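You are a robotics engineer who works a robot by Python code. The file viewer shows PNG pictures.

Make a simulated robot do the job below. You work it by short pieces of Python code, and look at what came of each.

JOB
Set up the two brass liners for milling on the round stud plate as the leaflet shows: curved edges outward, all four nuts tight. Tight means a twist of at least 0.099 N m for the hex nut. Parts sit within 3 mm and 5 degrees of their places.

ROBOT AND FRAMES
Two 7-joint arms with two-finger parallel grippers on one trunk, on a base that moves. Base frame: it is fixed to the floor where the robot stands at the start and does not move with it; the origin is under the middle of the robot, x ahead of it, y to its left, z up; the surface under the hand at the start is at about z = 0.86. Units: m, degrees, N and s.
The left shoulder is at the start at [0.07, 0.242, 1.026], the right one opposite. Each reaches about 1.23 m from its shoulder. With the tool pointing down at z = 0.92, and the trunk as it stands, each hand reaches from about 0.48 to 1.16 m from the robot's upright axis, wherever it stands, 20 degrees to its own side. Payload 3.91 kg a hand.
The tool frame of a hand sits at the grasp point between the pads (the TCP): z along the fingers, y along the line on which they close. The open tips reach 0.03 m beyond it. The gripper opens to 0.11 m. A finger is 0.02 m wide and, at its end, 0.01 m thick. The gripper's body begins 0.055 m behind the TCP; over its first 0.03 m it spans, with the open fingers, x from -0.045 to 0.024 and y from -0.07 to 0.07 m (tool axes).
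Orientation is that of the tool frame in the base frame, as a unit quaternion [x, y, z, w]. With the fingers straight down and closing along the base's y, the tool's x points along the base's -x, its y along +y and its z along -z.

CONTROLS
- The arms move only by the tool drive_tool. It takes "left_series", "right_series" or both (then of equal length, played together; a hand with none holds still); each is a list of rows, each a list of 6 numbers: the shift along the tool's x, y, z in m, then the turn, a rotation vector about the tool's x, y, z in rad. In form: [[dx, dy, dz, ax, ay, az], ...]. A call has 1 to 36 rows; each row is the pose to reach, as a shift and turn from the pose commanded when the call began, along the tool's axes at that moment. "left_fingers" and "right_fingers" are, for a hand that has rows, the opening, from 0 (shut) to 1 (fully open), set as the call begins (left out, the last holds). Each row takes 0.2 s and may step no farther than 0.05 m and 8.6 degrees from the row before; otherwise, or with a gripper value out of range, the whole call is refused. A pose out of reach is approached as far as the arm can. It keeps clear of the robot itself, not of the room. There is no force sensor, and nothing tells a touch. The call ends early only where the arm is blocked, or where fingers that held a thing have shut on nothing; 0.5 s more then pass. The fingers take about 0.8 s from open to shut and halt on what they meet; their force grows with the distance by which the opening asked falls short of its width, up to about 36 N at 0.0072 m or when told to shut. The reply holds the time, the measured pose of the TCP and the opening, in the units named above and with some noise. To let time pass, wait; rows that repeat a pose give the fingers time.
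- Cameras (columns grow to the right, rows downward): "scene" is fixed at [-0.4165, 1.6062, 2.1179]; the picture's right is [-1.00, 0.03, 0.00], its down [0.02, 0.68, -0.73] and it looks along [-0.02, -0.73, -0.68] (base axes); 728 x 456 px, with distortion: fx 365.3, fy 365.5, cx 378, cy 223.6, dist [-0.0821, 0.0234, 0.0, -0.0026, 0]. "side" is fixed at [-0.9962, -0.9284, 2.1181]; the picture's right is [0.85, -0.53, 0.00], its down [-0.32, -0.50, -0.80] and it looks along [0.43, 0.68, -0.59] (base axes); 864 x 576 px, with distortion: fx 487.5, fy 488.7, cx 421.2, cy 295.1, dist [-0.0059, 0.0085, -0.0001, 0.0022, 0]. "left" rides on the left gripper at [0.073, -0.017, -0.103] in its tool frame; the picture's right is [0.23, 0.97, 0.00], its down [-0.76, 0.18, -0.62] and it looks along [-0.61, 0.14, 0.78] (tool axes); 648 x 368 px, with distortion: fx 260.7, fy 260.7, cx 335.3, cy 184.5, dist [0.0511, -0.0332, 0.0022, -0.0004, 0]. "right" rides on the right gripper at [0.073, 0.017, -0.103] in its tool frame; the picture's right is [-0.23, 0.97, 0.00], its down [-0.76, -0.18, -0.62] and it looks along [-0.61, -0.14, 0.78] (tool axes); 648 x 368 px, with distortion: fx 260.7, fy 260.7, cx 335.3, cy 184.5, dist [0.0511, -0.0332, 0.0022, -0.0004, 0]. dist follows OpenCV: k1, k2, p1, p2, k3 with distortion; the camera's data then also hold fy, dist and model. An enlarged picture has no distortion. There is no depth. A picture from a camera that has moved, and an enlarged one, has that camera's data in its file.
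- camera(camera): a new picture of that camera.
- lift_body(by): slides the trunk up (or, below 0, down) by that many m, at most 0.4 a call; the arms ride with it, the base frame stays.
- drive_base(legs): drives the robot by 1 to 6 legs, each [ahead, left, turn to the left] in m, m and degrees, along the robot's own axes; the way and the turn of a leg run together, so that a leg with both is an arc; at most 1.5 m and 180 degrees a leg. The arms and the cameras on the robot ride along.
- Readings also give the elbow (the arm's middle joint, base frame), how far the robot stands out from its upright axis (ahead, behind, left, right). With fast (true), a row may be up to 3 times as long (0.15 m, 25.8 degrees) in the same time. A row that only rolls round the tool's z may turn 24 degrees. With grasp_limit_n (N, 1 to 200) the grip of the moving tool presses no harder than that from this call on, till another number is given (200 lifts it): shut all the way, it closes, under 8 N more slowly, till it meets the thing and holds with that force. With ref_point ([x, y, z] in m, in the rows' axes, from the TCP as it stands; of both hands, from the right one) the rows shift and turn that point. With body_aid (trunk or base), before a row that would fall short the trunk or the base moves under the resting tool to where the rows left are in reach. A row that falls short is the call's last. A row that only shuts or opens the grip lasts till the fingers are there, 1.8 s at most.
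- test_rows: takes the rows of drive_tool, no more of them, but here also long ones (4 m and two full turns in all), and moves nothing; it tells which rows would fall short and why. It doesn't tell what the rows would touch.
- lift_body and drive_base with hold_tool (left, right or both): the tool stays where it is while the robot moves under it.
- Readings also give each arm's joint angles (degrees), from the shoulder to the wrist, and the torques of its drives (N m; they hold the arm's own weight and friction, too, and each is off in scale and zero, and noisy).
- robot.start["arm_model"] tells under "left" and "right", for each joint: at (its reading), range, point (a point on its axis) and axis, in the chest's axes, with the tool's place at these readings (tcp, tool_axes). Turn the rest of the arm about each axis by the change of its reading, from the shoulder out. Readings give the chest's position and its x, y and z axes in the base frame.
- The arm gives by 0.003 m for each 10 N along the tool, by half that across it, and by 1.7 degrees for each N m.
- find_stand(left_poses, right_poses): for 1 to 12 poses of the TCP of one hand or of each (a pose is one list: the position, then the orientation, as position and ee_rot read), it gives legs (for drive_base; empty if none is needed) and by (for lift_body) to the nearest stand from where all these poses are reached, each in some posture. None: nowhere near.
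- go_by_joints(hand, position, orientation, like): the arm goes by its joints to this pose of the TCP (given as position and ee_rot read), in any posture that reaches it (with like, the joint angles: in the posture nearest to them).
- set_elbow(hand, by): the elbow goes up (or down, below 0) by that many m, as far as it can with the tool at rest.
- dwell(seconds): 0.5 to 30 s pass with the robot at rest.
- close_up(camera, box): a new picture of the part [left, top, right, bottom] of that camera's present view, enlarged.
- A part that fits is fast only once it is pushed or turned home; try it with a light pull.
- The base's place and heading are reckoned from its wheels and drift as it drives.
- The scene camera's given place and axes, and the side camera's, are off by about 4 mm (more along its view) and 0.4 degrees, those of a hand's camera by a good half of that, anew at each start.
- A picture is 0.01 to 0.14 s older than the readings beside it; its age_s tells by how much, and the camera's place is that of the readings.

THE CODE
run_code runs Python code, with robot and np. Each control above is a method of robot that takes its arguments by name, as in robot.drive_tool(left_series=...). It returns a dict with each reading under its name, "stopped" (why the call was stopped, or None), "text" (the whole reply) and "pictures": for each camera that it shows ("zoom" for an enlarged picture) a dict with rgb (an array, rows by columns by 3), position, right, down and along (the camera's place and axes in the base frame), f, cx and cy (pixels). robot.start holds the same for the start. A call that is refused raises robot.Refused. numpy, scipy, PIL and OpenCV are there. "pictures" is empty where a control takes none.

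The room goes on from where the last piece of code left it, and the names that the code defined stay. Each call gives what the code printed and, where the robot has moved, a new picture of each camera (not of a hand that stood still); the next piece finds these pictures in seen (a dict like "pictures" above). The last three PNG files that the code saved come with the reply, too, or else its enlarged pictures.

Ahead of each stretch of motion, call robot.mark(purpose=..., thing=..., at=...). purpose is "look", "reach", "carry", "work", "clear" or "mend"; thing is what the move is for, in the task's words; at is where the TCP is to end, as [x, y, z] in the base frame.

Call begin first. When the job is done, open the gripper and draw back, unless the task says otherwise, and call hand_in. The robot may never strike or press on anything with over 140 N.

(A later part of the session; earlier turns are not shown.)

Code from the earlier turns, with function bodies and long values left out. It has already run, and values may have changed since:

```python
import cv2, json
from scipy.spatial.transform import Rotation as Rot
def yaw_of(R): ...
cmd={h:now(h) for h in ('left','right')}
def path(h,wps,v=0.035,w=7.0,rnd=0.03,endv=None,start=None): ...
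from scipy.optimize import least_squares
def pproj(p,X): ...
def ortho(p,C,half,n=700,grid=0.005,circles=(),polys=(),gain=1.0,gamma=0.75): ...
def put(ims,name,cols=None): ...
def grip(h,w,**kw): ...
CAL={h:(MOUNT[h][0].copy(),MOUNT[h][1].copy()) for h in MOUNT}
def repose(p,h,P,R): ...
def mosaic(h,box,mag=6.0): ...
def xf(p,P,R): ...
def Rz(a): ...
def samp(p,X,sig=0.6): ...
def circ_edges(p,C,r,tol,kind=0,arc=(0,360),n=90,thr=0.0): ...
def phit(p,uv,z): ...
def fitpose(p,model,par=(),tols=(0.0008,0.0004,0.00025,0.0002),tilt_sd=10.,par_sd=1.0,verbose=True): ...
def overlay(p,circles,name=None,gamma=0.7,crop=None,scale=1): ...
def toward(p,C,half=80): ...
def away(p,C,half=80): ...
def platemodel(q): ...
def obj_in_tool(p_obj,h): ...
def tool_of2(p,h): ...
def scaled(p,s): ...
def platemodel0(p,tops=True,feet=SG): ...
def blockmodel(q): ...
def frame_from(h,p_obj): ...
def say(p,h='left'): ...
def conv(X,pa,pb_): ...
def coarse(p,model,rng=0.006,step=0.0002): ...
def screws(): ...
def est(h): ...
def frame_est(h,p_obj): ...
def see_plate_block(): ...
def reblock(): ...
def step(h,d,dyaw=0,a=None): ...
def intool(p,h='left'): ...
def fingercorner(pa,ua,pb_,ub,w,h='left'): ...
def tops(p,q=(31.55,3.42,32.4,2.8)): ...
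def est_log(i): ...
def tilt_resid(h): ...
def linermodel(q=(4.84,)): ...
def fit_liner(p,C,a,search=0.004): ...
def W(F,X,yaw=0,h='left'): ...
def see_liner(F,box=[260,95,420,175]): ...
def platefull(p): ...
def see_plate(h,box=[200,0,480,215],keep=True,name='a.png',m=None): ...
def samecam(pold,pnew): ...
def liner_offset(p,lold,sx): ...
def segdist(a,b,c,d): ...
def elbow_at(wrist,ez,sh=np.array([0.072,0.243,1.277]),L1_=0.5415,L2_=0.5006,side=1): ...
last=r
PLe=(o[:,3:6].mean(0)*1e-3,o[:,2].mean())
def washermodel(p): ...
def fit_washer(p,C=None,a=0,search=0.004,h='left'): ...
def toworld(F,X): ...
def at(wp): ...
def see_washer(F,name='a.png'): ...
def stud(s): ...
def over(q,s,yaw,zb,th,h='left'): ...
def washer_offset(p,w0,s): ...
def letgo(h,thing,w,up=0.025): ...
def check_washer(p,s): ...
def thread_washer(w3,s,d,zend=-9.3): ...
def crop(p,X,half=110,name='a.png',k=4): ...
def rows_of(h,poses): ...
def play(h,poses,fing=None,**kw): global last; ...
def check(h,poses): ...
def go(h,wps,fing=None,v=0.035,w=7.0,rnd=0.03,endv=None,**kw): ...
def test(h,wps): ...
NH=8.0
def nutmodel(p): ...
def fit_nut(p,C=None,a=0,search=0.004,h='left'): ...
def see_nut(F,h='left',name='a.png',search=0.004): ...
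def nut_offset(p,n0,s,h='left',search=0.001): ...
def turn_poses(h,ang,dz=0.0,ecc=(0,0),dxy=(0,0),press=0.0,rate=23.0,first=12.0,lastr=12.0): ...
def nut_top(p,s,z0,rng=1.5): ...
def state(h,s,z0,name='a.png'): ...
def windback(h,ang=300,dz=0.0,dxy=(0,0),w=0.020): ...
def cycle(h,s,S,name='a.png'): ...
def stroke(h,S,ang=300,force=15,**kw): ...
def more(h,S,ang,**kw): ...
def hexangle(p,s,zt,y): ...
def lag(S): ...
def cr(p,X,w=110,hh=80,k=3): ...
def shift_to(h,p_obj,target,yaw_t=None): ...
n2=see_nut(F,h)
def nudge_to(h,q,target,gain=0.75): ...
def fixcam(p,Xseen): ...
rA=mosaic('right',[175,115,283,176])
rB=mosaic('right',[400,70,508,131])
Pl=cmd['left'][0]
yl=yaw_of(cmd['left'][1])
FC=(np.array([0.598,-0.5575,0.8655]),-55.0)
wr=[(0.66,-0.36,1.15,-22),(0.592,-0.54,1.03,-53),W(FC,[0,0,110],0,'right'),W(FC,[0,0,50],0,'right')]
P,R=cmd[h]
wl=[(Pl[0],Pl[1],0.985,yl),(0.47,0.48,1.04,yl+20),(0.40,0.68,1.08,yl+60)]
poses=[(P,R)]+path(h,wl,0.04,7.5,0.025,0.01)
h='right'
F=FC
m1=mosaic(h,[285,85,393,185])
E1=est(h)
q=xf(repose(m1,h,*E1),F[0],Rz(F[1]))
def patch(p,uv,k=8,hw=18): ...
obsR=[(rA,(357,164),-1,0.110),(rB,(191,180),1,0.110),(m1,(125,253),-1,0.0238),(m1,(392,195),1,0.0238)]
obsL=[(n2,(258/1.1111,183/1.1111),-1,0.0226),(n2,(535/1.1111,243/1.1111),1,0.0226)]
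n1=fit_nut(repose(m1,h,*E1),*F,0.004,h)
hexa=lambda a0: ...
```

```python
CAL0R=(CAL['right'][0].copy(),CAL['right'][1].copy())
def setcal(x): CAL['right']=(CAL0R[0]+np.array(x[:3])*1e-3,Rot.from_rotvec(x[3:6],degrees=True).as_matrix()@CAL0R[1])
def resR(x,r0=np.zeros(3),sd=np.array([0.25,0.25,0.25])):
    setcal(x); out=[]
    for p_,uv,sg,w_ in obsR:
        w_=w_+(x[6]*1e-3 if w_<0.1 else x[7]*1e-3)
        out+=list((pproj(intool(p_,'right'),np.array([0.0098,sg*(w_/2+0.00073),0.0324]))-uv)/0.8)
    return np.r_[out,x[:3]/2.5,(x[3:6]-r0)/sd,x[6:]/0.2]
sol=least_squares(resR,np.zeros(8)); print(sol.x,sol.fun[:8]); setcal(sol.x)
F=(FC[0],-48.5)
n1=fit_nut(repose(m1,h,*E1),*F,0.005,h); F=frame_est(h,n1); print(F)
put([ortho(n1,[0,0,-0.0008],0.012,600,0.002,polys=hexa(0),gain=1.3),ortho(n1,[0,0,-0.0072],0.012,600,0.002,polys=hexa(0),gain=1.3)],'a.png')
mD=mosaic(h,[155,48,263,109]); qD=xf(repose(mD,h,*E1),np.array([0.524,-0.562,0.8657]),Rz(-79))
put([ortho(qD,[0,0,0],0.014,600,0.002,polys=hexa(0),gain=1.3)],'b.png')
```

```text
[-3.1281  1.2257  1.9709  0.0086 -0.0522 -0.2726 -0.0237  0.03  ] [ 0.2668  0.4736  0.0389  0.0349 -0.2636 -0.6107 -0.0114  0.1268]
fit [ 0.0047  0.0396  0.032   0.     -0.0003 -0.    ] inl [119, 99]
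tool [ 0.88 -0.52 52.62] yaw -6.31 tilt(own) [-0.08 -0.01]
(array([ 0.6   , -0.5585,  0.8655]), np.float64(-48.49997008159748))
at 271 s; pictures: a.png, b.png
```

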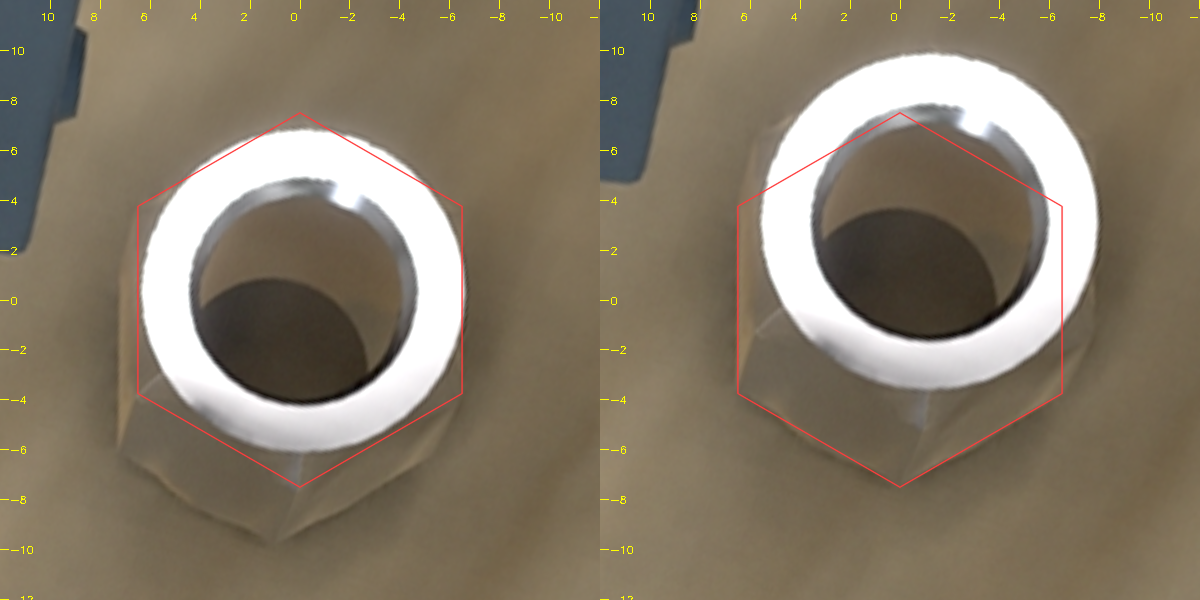

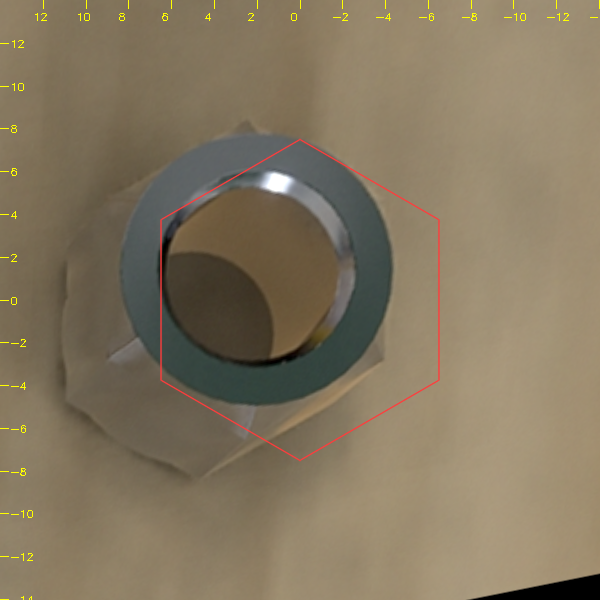

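```python
FD=(np.array([0.5263,-0.5630,0.8655]),-80.0)
go(h,[shift_to(h,n1,np.array([0.0002,-0.0001,0.038]),0),shift_to(h,n1,np.array([0.0002,-0.0001,0.0270]),0)],v=0.012,endv=0.004)
def see_nut(F,h='left',name='a.png',search=0.004):
    m=mosaic(h,[280,95,388,185] if h=='left' else [282,90,390,180]); q=fit_nut(repose(m,h,*est(h)),*F,search,h)
    hx=[[(0.0075*np.cos(a),0.0075*np.sin(a)) for a in np.radians(np.arange(0,360,60))]]
    if name: put([cv2.resize(overlay(q,nutmodel(q)),(720,600)),ortho(q,[0,0,-0.0008],0.012,600,0.002,polys=hx,gain=1.3)],name)
    return q
n2=see_nut(F,h)
```

```text
right t 271.7 P [ 0.5975 -0.5578  0.8913] yaw -48.49 err mm [-0.38 -1.11  1.43] rot [0.   0.15 0.2 ] w 0.0236 stopped None
   q [75.0, 82.5, -95.5, 112.3, -99.9, 72.0, -99.9] tau [27.42, 15.11, 7.62, 3.58, 0.23, 0.03, -0.14] elbow [0.1721, -0.7712, 1.2427]
fit [-0.3254  0.0441  0.673   0.0001  0.0002 -0.    ] inl [114, 94]
tool [-0.82 -0.93 26.66] yaw -0.08 tilt(own) [-0.15  0.13]
at 272 s; pictures: scene, right, side, a.png
```

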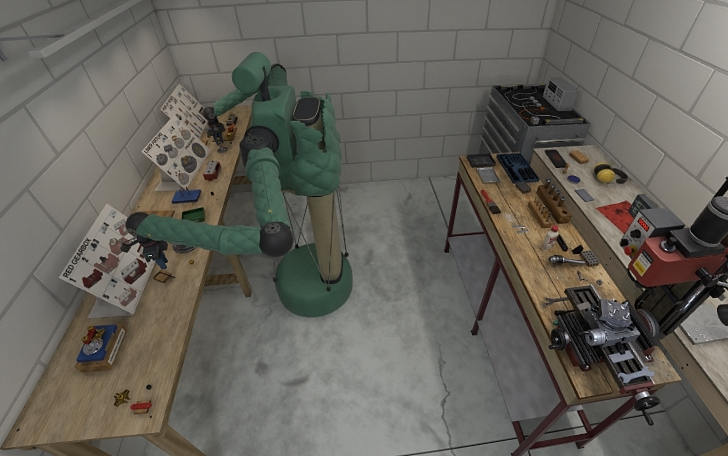

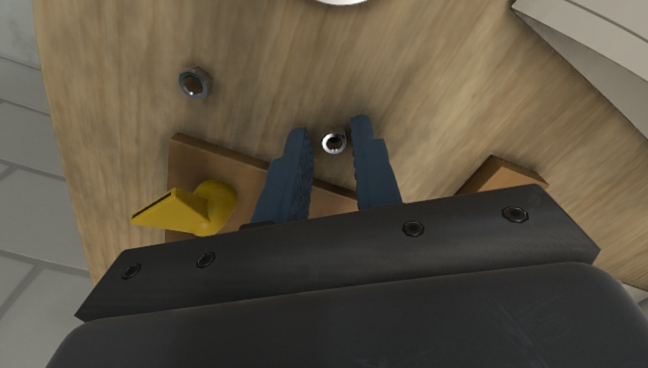

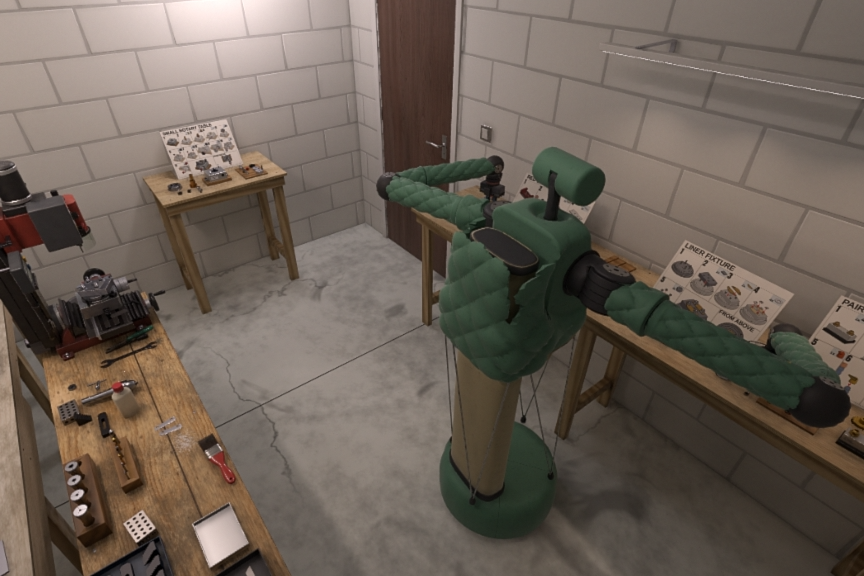

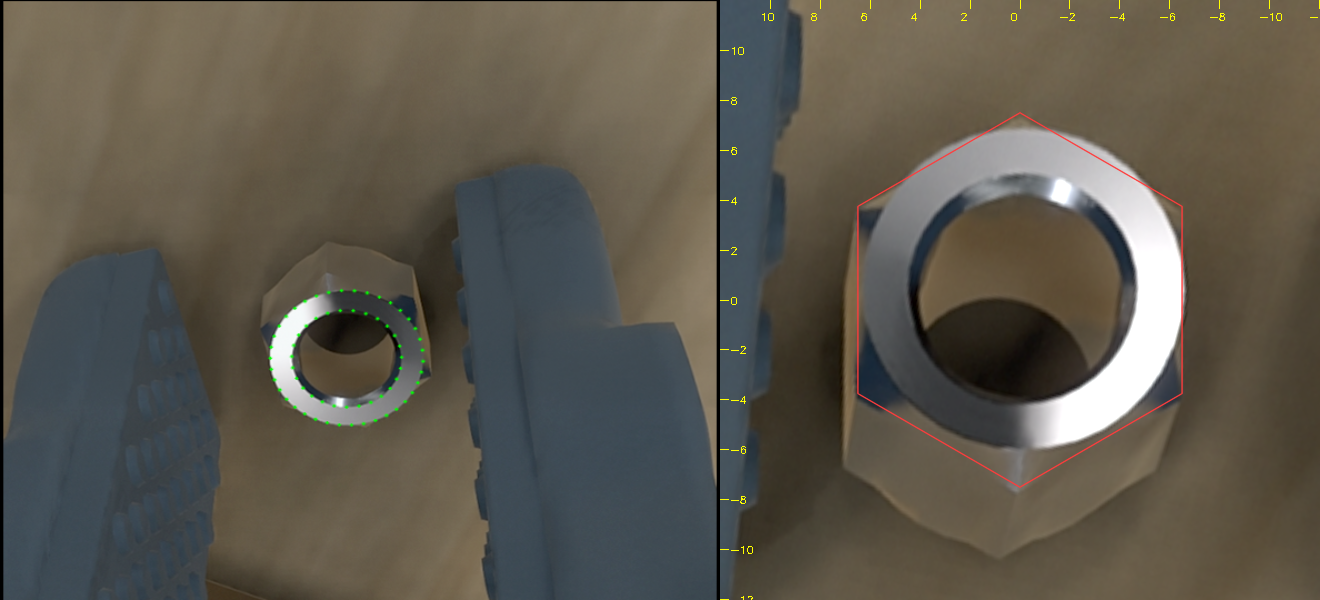

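```python
grip(h,0.0,grasp_limit_n=20)
n4=see_nut(F,h)
s=(1,-1); P0=cmd[h][0]; y0=yaw_of(cmd[h][1])
def way(Y0):
    o1=over(n4,s,Y0,30,NH,h); o2=over(n4,s,Y0,7,NH,h)
    return [(P0[0],P0[1],0.94,y0),(0.54,-0.48,1.0,y0+10),(o1[0]+0.003,o1[1]-0.03,1.0,o1[3]-5),o1,o2]
for Y in (70,80,85,90,95,100,105,110):
    print(Y,test(h,way(Y))[:200])
o2=way(80)[-1]
for Y in (-200,-220,-230,-240,-250):
    print(Y,test(h,way(80)+[o2[:3]+(-60,),o2[:3]+(-150,),o2[:3]+(Y+PLe[1],)])[:200])
```

```text
right t 272.8 P [ 0.5982 -0.5571  0.8927] yaw -48.50 err mm [ 0.32 -0.38  2.84] rot [-0.14 -0.25  0.19] w 0.0125 stopped None
   q [74.9, 82.6, -95.4, 112.5, -100.2, 71.7, -99.8] tau [24.0, 15.29, 7.95, 3.25, 0.11, 0.07, -0.35] elbow [0.1724, -0.7767, 1.2481]
fit [-0.3791  0.0867  0.8288 -0.0001  0.0008 -0.    ] inl [78, 89]
tool [-1.44  0.12 27.72] yaw -0.08 tilt(own) [ 0.09 -0.24]
70 every row is in reach
80 every row is in reach
85 every row is in reach
90 every row is in reach
95 right hand would fall short: row 4, 5 (row 4: joint 7 at its end (1 is at the shoulder); short by 0.02 m and 3.0 degrees; another posture of the arm reaches the last pose; with body_aid the robot look
100 right hand would fall short: row 3, 4, 5 (row 3: joint 7 at its end (1 is at the shoulder); short by 0.015 m and 3.0 degrees; another posture of the arm reaches the last pose; with body_aid the robot 
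105 right hand would fall short: row 3, 4, 5 (row 3: joint 7 at its end (1 is at the shoulder); short by 0.04 m and 7.0 degrees; another posture of the arm reaches the last pose; with body_aid the robot l
110 right hand would fall short: row 3, 4, 5 (row 3: joint 7 at its end (1 is at the shoulder); short by 0.066 m and 12.0 degrees; another posture of the arm reaches the last pose; with body_aid the robot
-200 every row is in reach
-220 every row is in reach
-230 every row is in reach
-240 every row is in reach
-250 every row is in reach
at 273 s; pictures: scene, right, side, a.png
```

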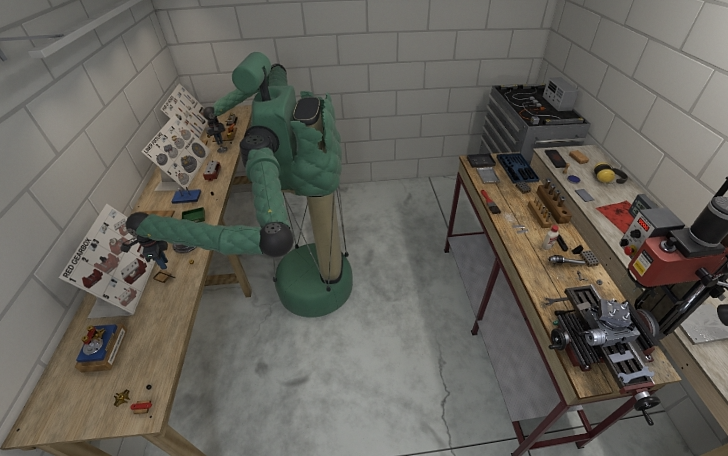

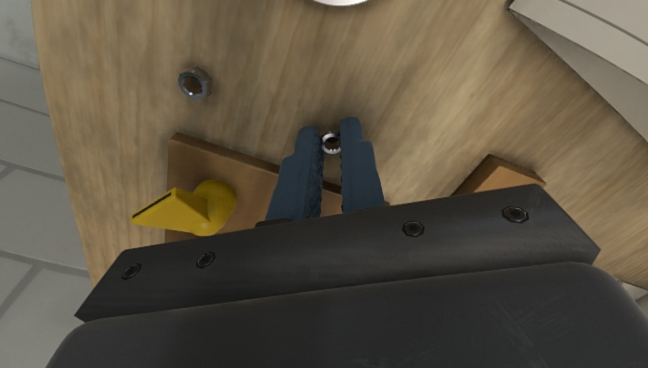

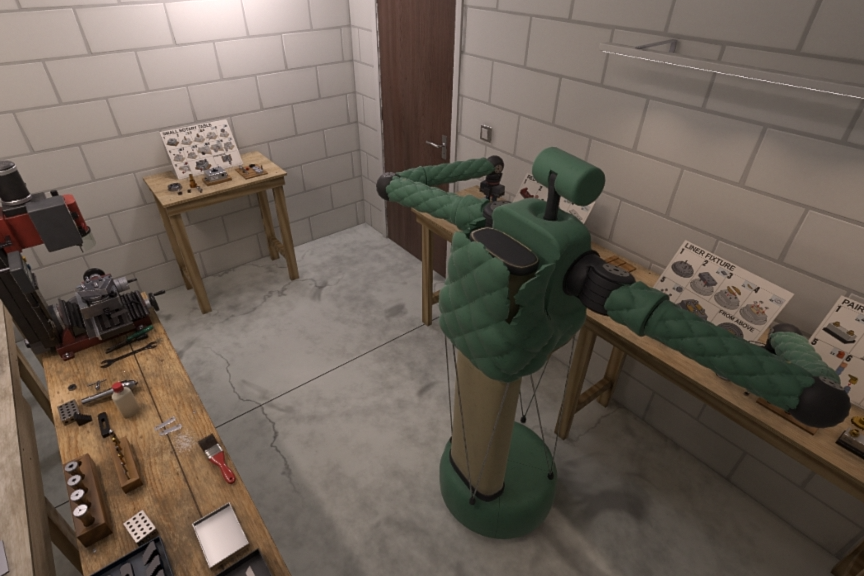

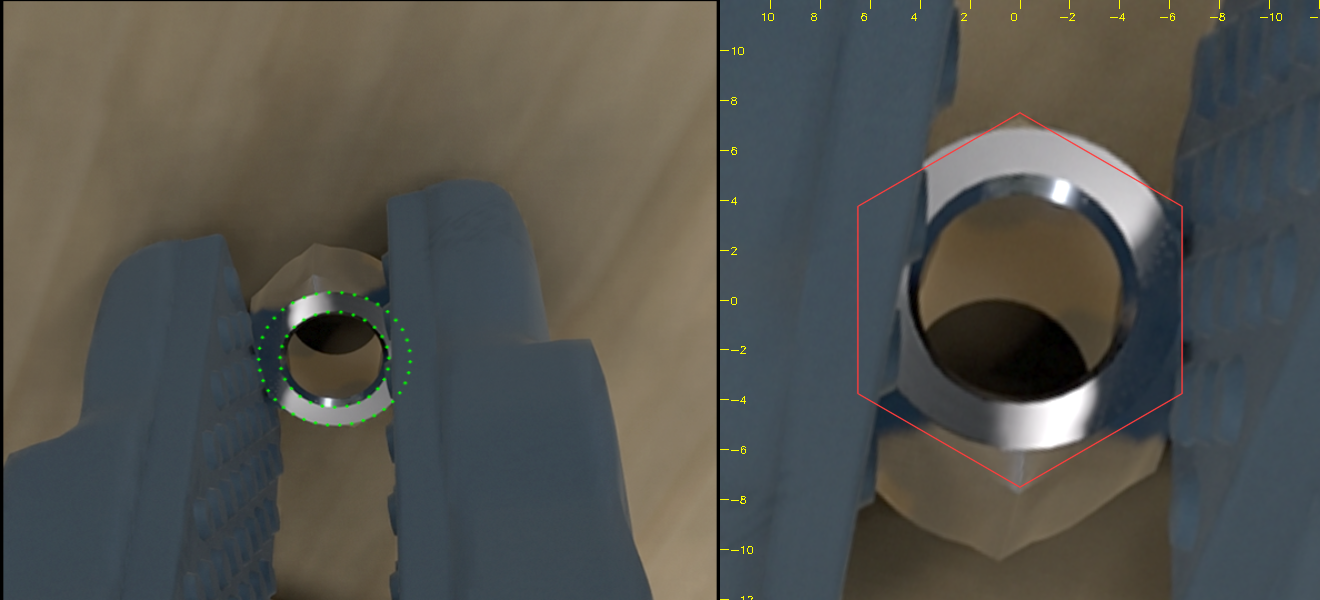

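```python
Y0=85
robot.mark(purpose='carry',thing='third hex nut',at=at(over(n4,s,Y0,-2.3,NH,h)))
go(h,way(Y0),v=0.043,w=8.0,rnd=0.035)
p=see_plate(h,box=[190,0,470,215]); d=nut_offset(p,n4,s,h); print(tilt_resid(h))
```

```text
right t 279.2 P [0.5079 0.3514 0.9604] yaw 90.57 err mm [-0.4  -0.99  5.95] rot [0.24 0.03 0.11] w 0.0125 stopped None
   q [82.7, -6.4, -96.9, 98.2, -98.6, 84.6, -165.1] tau [51.92, -3.79, 9.07, 2.9, 0.17, 0.04, -0.37] elbow [0.6013, -0.1448, 1.2037]
fit [-0.1425 -0.1393  0.453   0.0935 -0.06    0.1774] inl [60, 137, 1, 48, 3, 51, 2, 0, 34, 18, 27, 21, 24, 37]
tool [ 17.08 -24.4   80.32] yaw 85.24 tilt(own) [-0.04 -0.3 ]
offset [ 0.4062 -0.6222 12.5391] slip in hand [-0.019  -0.0158] tilt [-0.3822  0.6838] refit [ 0.4567 -0.3083 12.1099]
[[  0.0519  -0.0982   5.2899 489.0419 373.8728 879.2297  90.5298]]
at 279 s; pictures: scene, right, side, a.png
```

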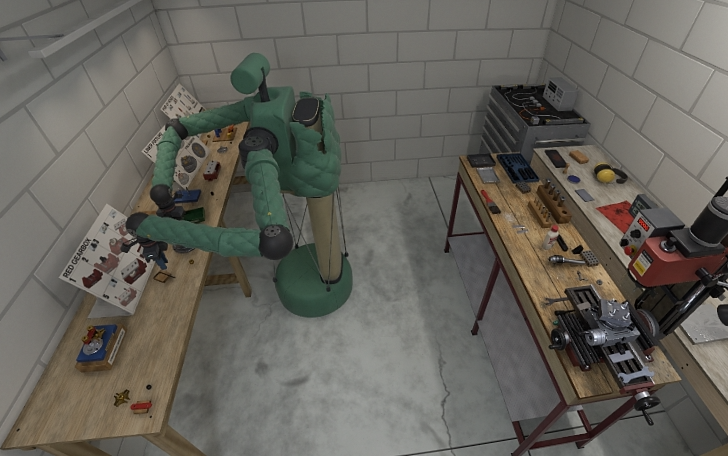

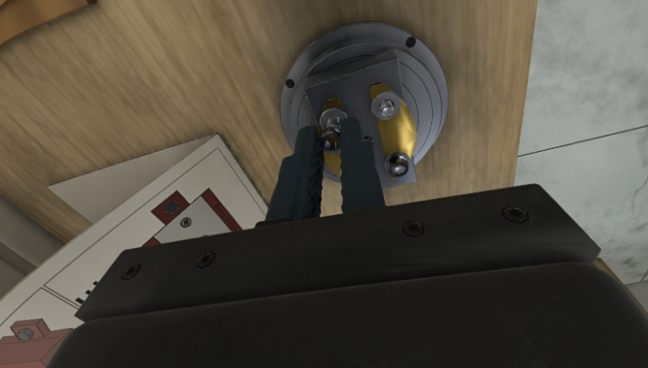

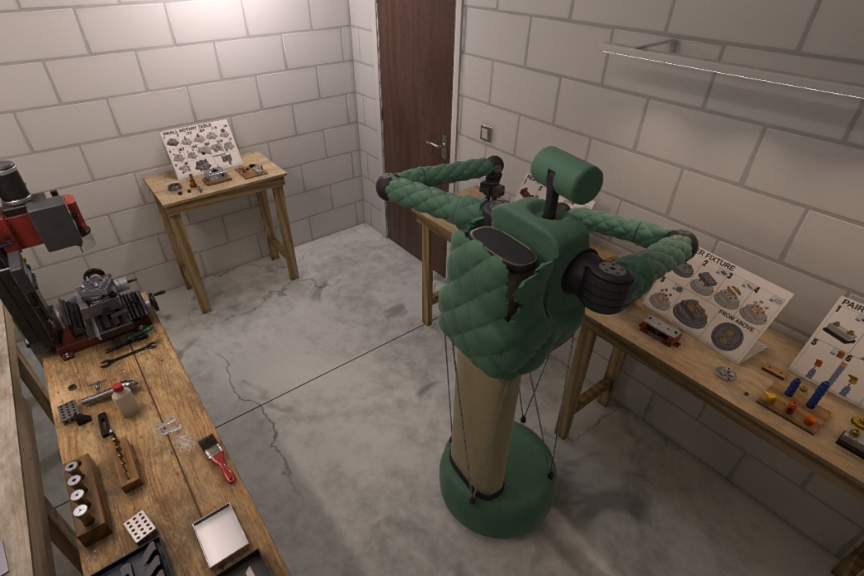

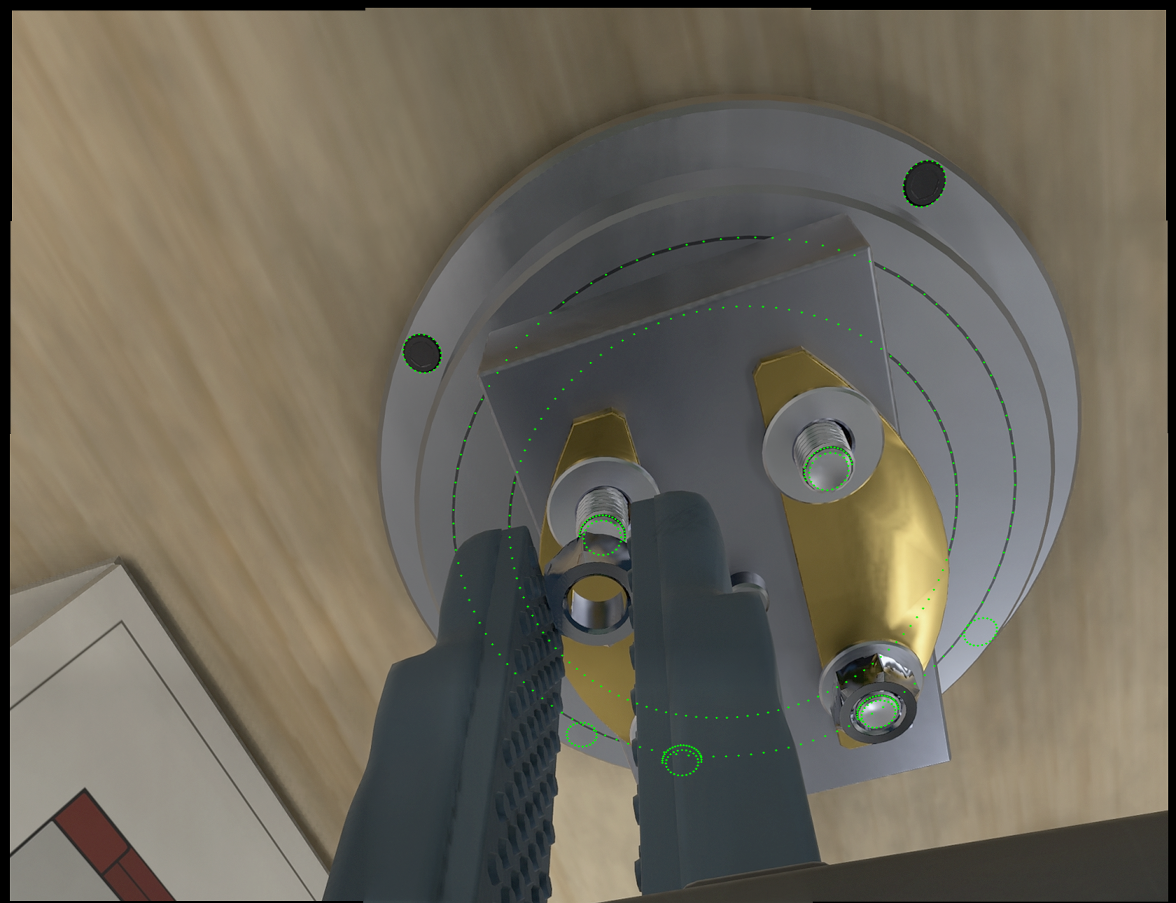

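```python
go(h,[step(h,[-0.3,0.3,-9.0])],v=0.004,endv=0.002)
p=see_plate(h,name=None); d=nut_offset(p,n4,s,h); _=crop(p,stud(s)); print(tilt_resid(h))
```

```text
right t 280.2 P [0.5087 0.3501 0.9488] yaw 90.58 err mm [ 0.68 -2.6   3.38] rot [0.27 0.11 0.11] w 0.0125 stopped None
   q [82.2, -6.5, -97.6, 97.8, -99.2, 84.1, -165.1] tau [51.3, -4.71, 8.76, 3.17, 0.26, 0.08, -0.29] elbow [0.5971, -0.1468, 1.2002]
fit [-0.2155 -0.2318  0.5426  0.0448 -0.0955  0.2333] inl [53, 135, 0, 39, 8, 53, 2, 0, 9, 19, 27, 26, 23, 35]
tool [ 17.19 -23.97  70.05] yaw 85.22 tilt(own) [-0.04 -0.27]
offset [ 0.5119 -0.2068  2.2713] slip in hand [-0.0105 -0.0083] tilt [-0.3621  0.7754] refit [0.5657 0.1461 1.8099]
[[  0.0519  -0.0982   5.2899 489.0419 373.8728 879.2297  90.5298]
 [  0.0914  -0.0528   5.234  489.0227 373.0833 879.1082  90.4522]]
at 280 s; pictures: scene, right, side, a.png
```

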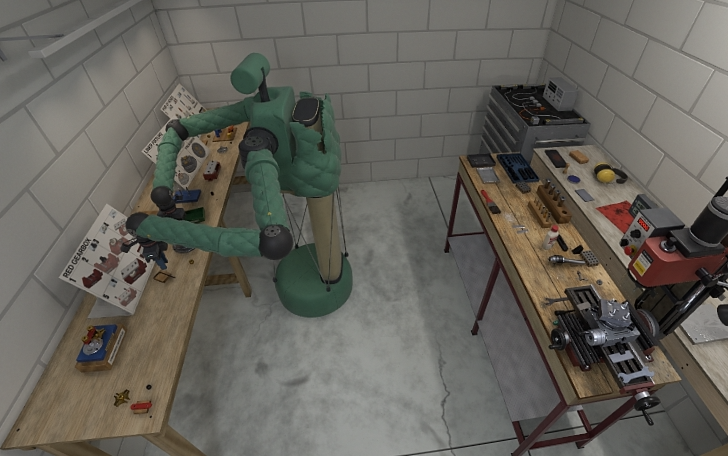

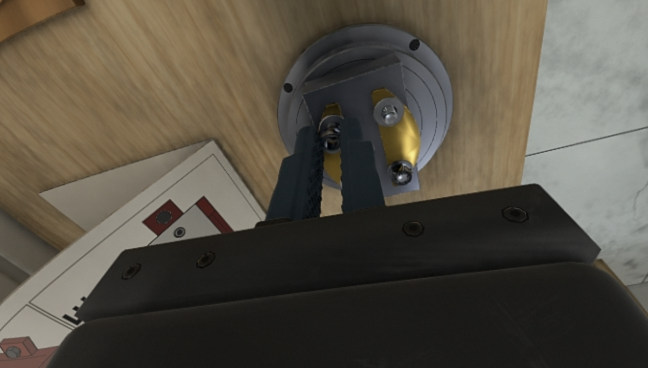

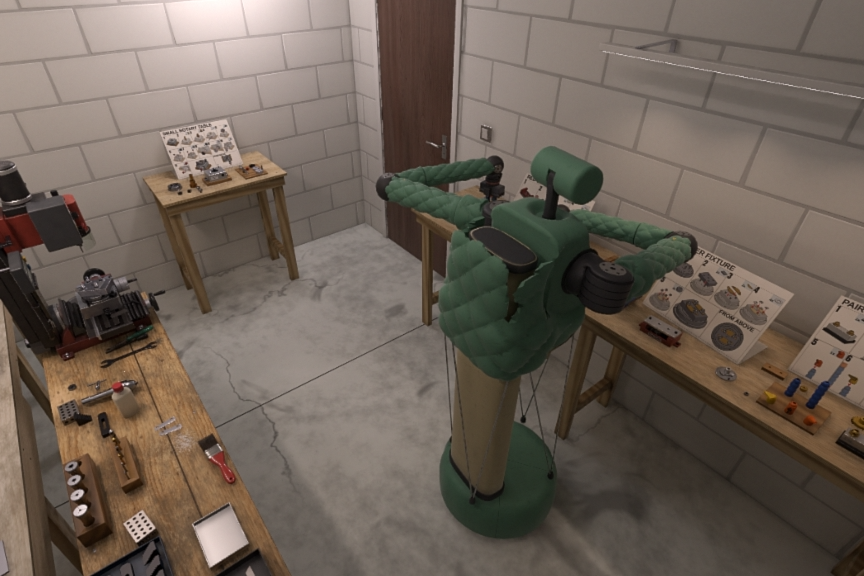

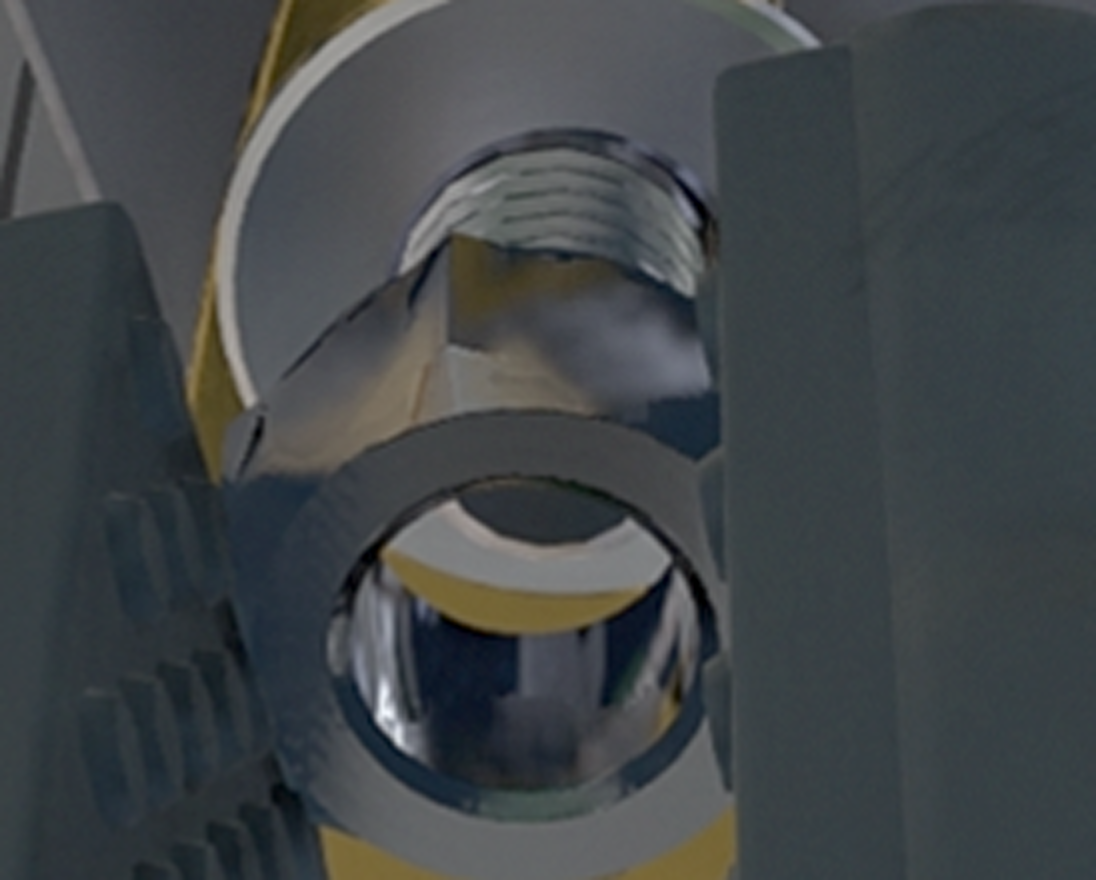

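```python
go(h,[step(h,[-0.55,0,-2.2])],v=0.003,endv=0.002)
p=see_plate(h,name=None); d=nut_offset(p,n4,s,h)
if np.hypot(d[0],d[1]+0.25)<0.4:
    go(h,[step(h,[-0.5*d[0],-0.5*(d[1]+0.25),-(d[2]+2.5)])],v=0.002,endv=0.0015)
    p=see_plate(h,name=None); d=nut_offset(p,n4,s,h); print(nut_top(p,s,38.2))
_=crop(p,stud(s))
```

```text
right t 280.7 P [0.509  0.3508 0.9464] yaw 90.58 err mm [ 1.56 -1.81  3.19] rot [ 0.24 -0.07  0.11] w 0.0125 stopped None
   q [82.1, -6.4, -97.7, 97.9, -99.3, 84.0, -165.1] tau [50.5, -3.43, 8.96, 3.51, 0.19, 0.01, -0.49] elbow [0.5977, -0.1442, 1.196]
fit [-0.0745 -0.4913  0.9525  0.0545 -0.0213  0.1728] inl [61, 132, 2, 39, 6, 47, 2, 0, 5, 26, 26, 22, 23, 38]
tool [ 16.9  -24.88  68.44] yaw 85.24 tilt(own) [-0.05 -0.26]
offset [ 0.2303 -1.124   0.6574] slip in hand [-0.0169 -0.0088] tilt [-0.3348  0.9019] refit [ 0.2996 -0.7307  0.1417]
at 281 s; pictures: scene, side, a.png
```

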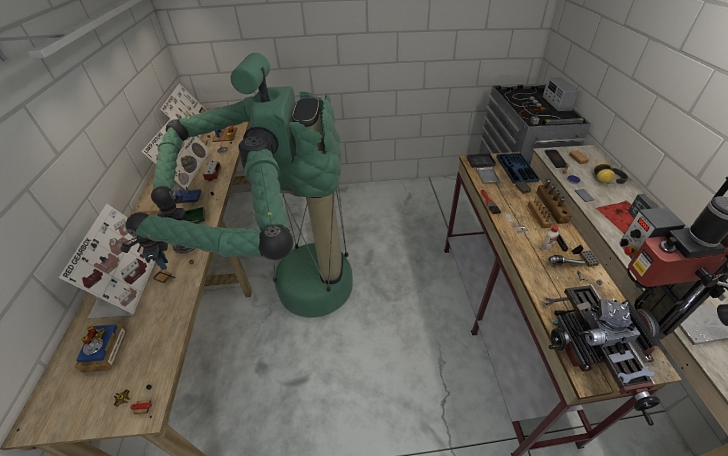

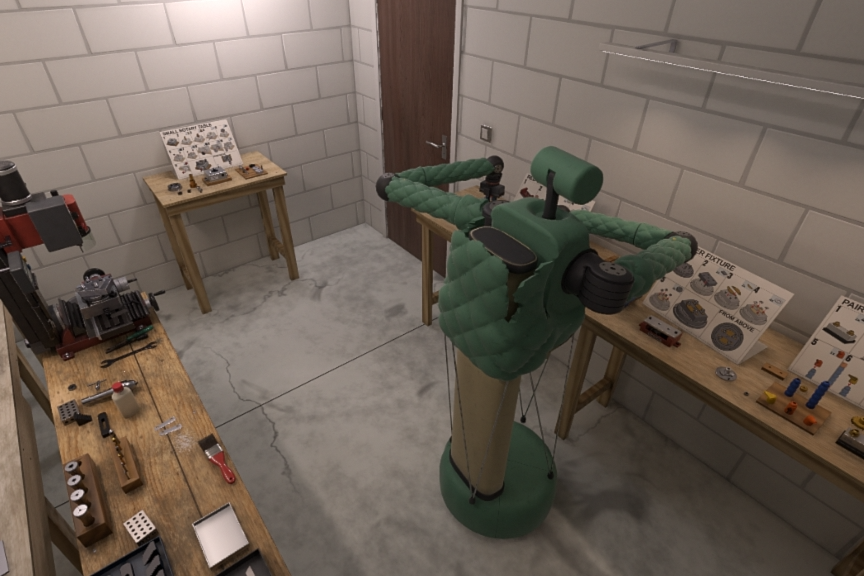

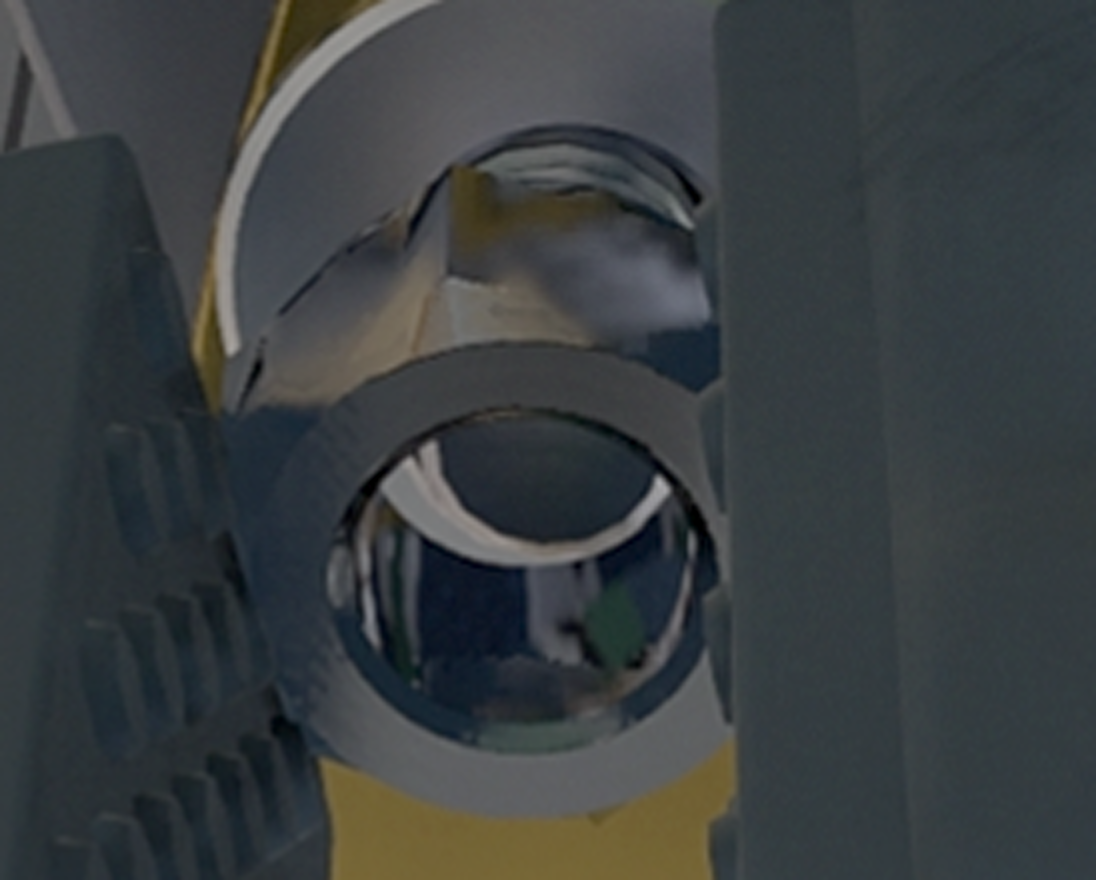

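```python
go(h,[step(h,[-0.2,0.7,-0.6])],v=0.003,endv=0.002)
p=see_plate(h,name=None); d=nut_offset(p,n4,s,h)
if np.hypot(d[0],d[1]+0.3)<0.45:
    go(h,[step(h,[-0.5*d[0],-0.5*(d[1]+0.3),-(d[2]+2.5)])],v=0.002,endv=0.0015)
    p=see_plate(h,name=None); d=nut_offset(p,n4,s,h); print(nut_top(p,s,38.2))
_=crop(p,stud(s))
```

```text
right t 281.3 P [0.5087 0.3521 0.9464] yaw 90.54 err mm [ 1.49 -1.2   3.77] rot [ 0.24 -0.03  0.08] w 0.0125 stopped None
   q [82.0, -6.6, -97.7, 97.6, -99.3, 83.9, -165.2] tau [52.25, -3.4, 8.95, 2.82, 0.31, -0.13, -0.39] elbow [0.5959, -0.1451, 1.1972]
fit [-0.0776 -0.1447  0.5959  0.0488 -0.03    0.182 ] inl [52, 133, 3, 40, 3, 48, 1, 0, 7, 13, 25, 26, 24, 38]
tool [ 17.07 -23.26  67.53] yaw 85.23 tilt(own) [-0.04 -0.25]
offset [ 0.3953  0.4893 -0.2511] slip in hand [-0.0367 -0.0121] tilt [-0.5205  0.8347] refit [ 0.4541  0.8968 -0.8432]
at 281 s; pictures: scene, side, a.png
```

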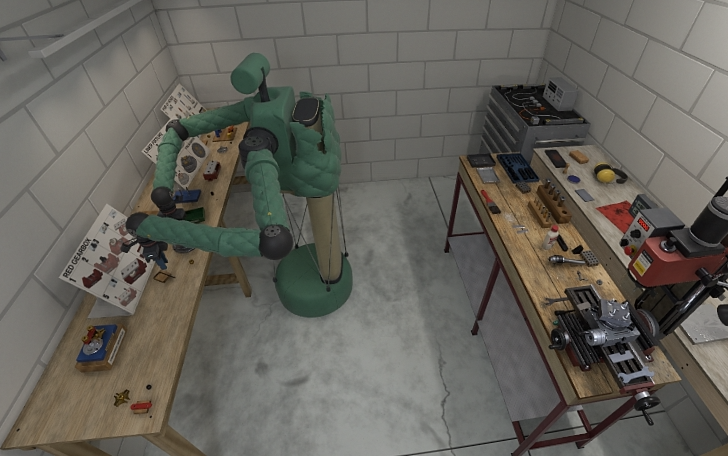

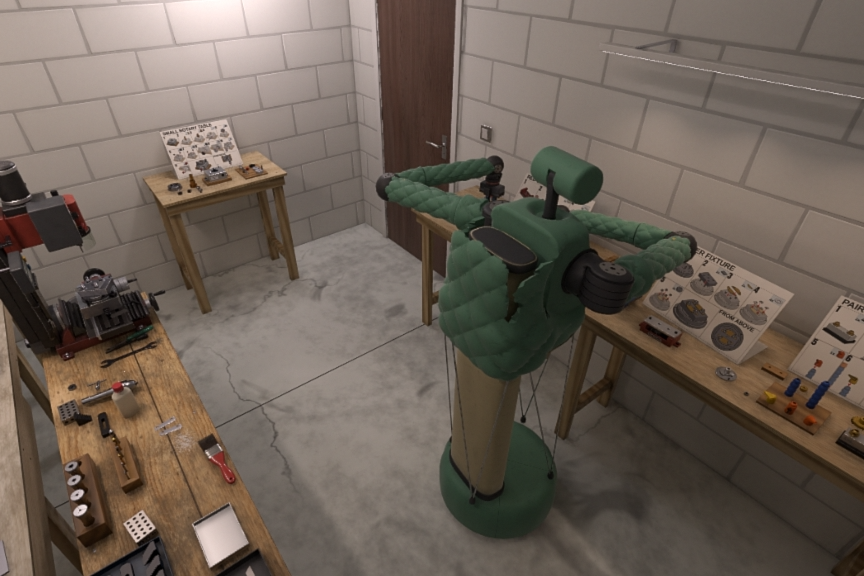

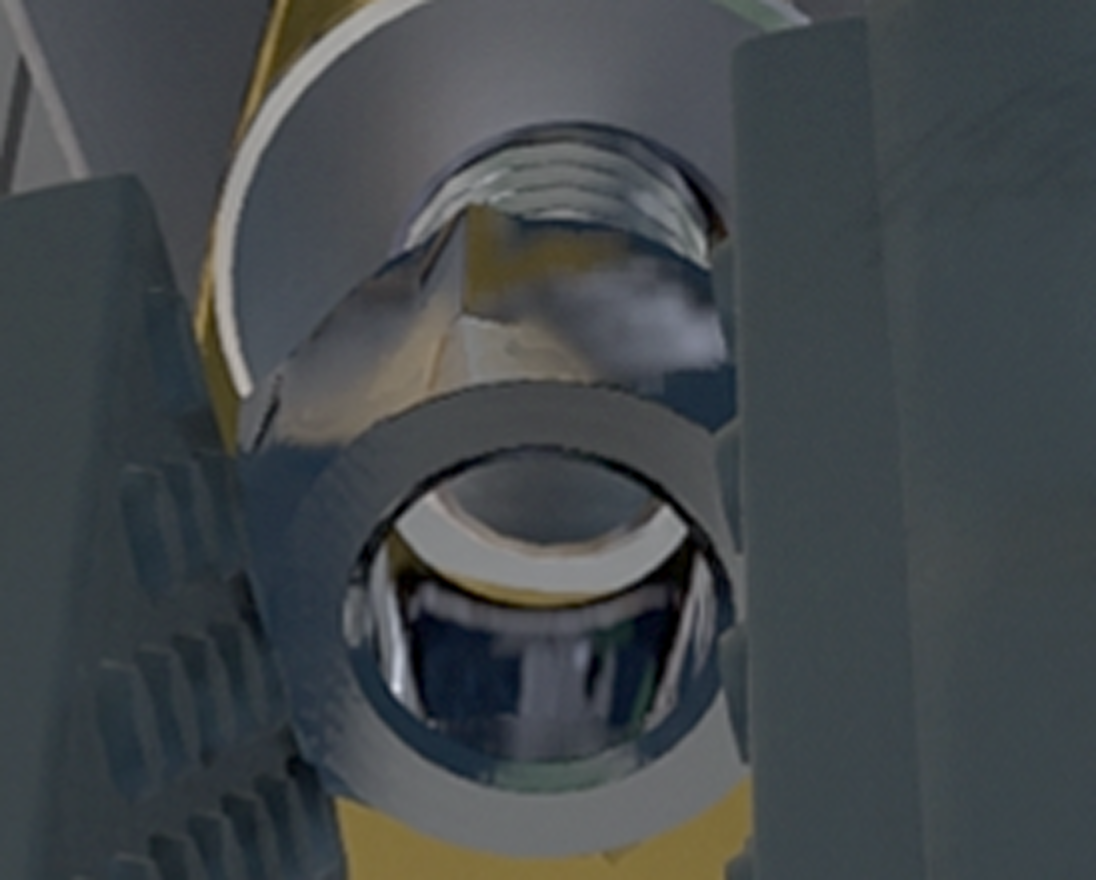

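```python
w1=step(h,[-0.35,-0.35,-0.7]); w2=step(h,[-0.35,-0.35,-2.2])
play(h,[(np.array(w[:3]),cmd[h][1]) for w in (w1,w2)])
p=see_plate(h,name=None); d=nut_offset(p,n4,s,h); print(nut_top(p,s,38.2)); _=crop(p,stud(s))
```

```text
right t 281.9 P [0.5083 0.3519 0.944 ] yaw 90.62 err mm [ 1.42 -1.02  3.59] rot [0.28 0.07 0.16] w 0.0126 stopped None
   q [81.9, -6.5, -97.8, 97.7, -99.4, 83.8, -165.2] tau [51.1, -3.68, 9.03, 2.89, -0.01, 0.08, -0.48] elbow [0.5976, -0.1493, 1.1944]
fit [ 0.0435 -0.3789  1.1353  0.0864 -0.0464  0.1463] inl [58, 136, 1, 36, 1, 50, 2, 1, 6, 17, 25, 25, 24, 38]
tool [ 16.78 -23.73  65.87] yaw 85.23 tilt(own) [-0.   -0.31]
offset [ 0.0855  0.0558 -1.9088] slip in hand [0.0013 0.0218] tilt [-0.499   0.4311] refit [ 0.1049  0.4295 -2.4665]
(np.float64(38.260205105638015), np.float64(0.023935440983802916), np.float64(37.97663284758943))
at 282 s; pictures: scene, side, a.png
```

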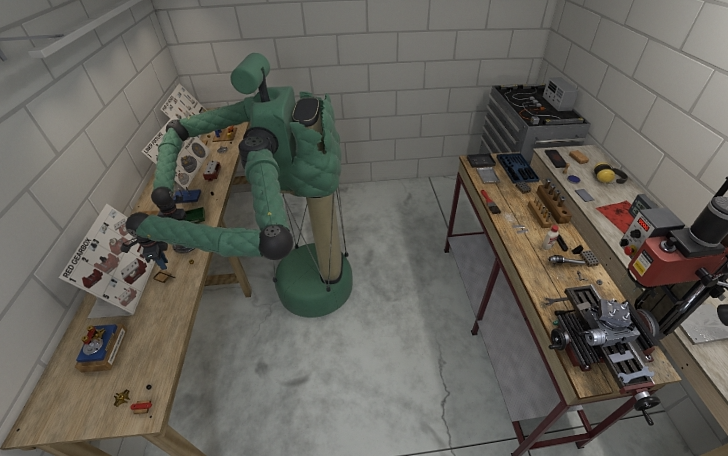

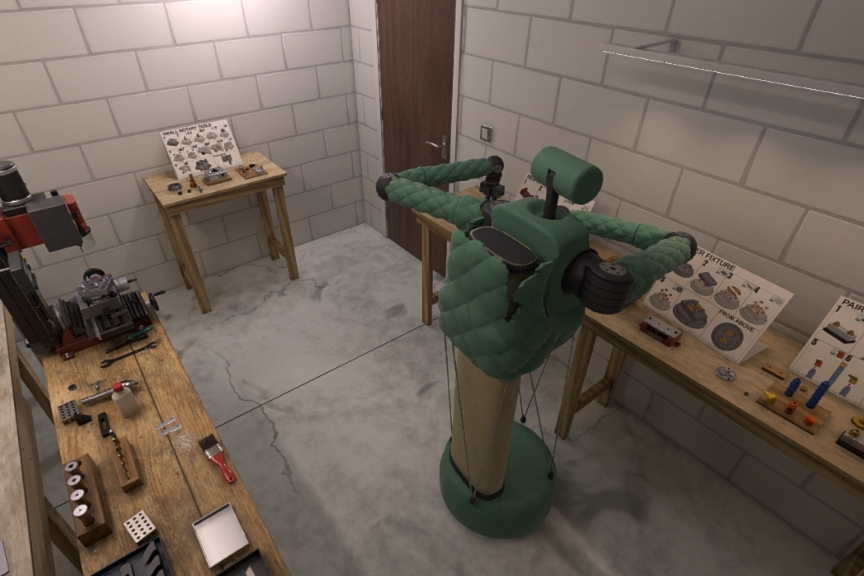

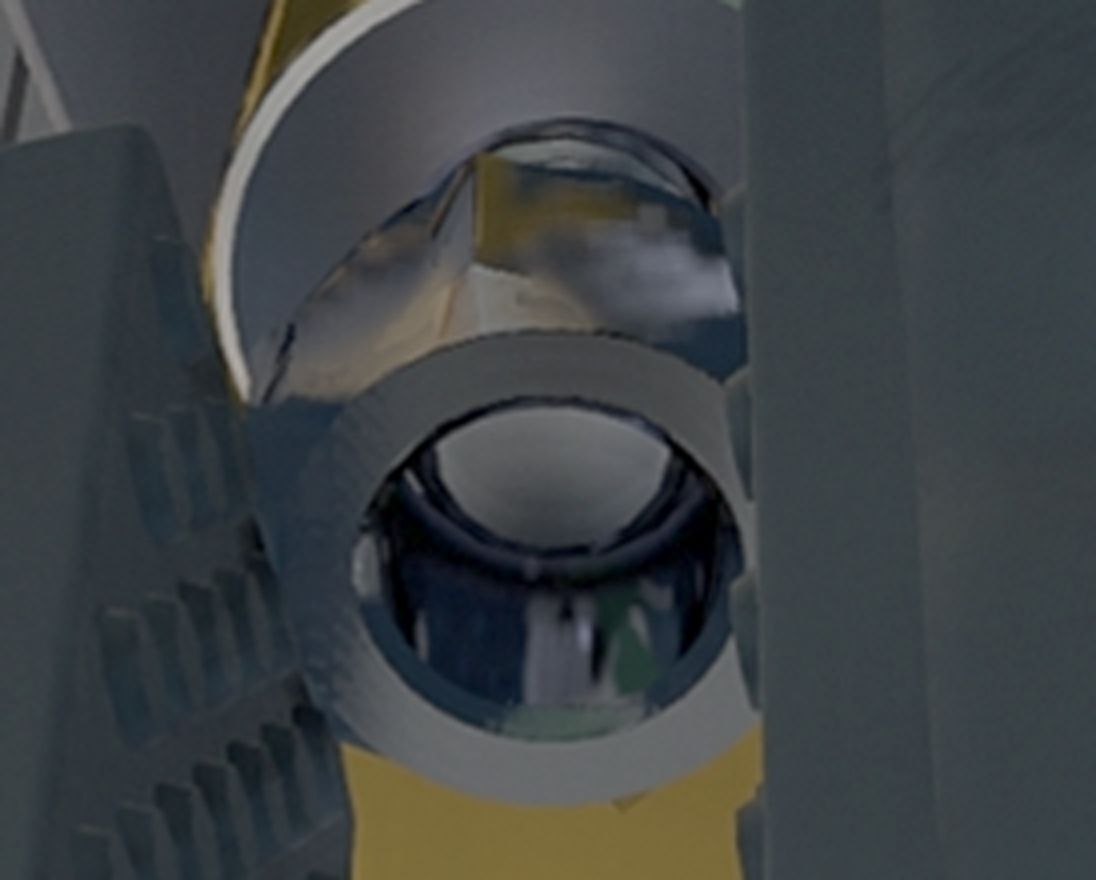

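```python
robot.mark(purpose='work',thing='third hex nut',at=at(cmd[h][0]-[0,0,0.004]))
poses=turn_poses(h,-310,-1.05,(1.4,0),press=0.8,rate=21,first=10,lastr=10); check(h,poses)
r=play(h,poses,0.0,grasp_limit_n=30)
S=state(h,s,37.1); d=nut_offset(S['p'],n4,s,h); print(tilt_resid(h)[-2:])
```

```text
right t 285.5 P [0.511  0.3526 0.9431] yaw 140.23 err mm [ 3.06 -0.82  4.46] rot [ 0.01  0.05 -0.24] w 0.012 stopped None
   q [66.1, -6.4, -84.6, 97.3, -113.3, 100.2, 140.3] tau [45.78, -13.1, 6.01, 7.15, 0.56, -0.16, -0.47] elbow [0.5579, -0.1476, 1.0635]
fit [ 0.2243 -0.5905  1.2805  0.0655 -0.0099  0.3941] inl [64, 138, 21, 35, 0, 46, 0, 0, 10, 23, 6, 17, 13, 20]
tool [ 17.9  -23.34  64.72] yaw 135.10 tilt(own) [ 0.03 -0.1 ]
nut top 37.04 (side 0.03, by size 36.89) tool over top 27.68 axis off plate [ 0.8538 -0.9903] own [-1.3038  0.0988]
offset [ 0.0568  0.0484 -3.0613] slip in hand [0.0016 0.0204] tilt [-0.1104  0.5207] refit [-0.1609  0.3104 -3.5384]
[[  0.039   -0.0901   5.321  489.4227 373.9168 878.5476  90.5556]
 [  0.0532  -0.0394   5.0731 490.5422 374.6146 878.4037 140.1741]]
at 285 s; pictures: scene, right, side, a.png
```

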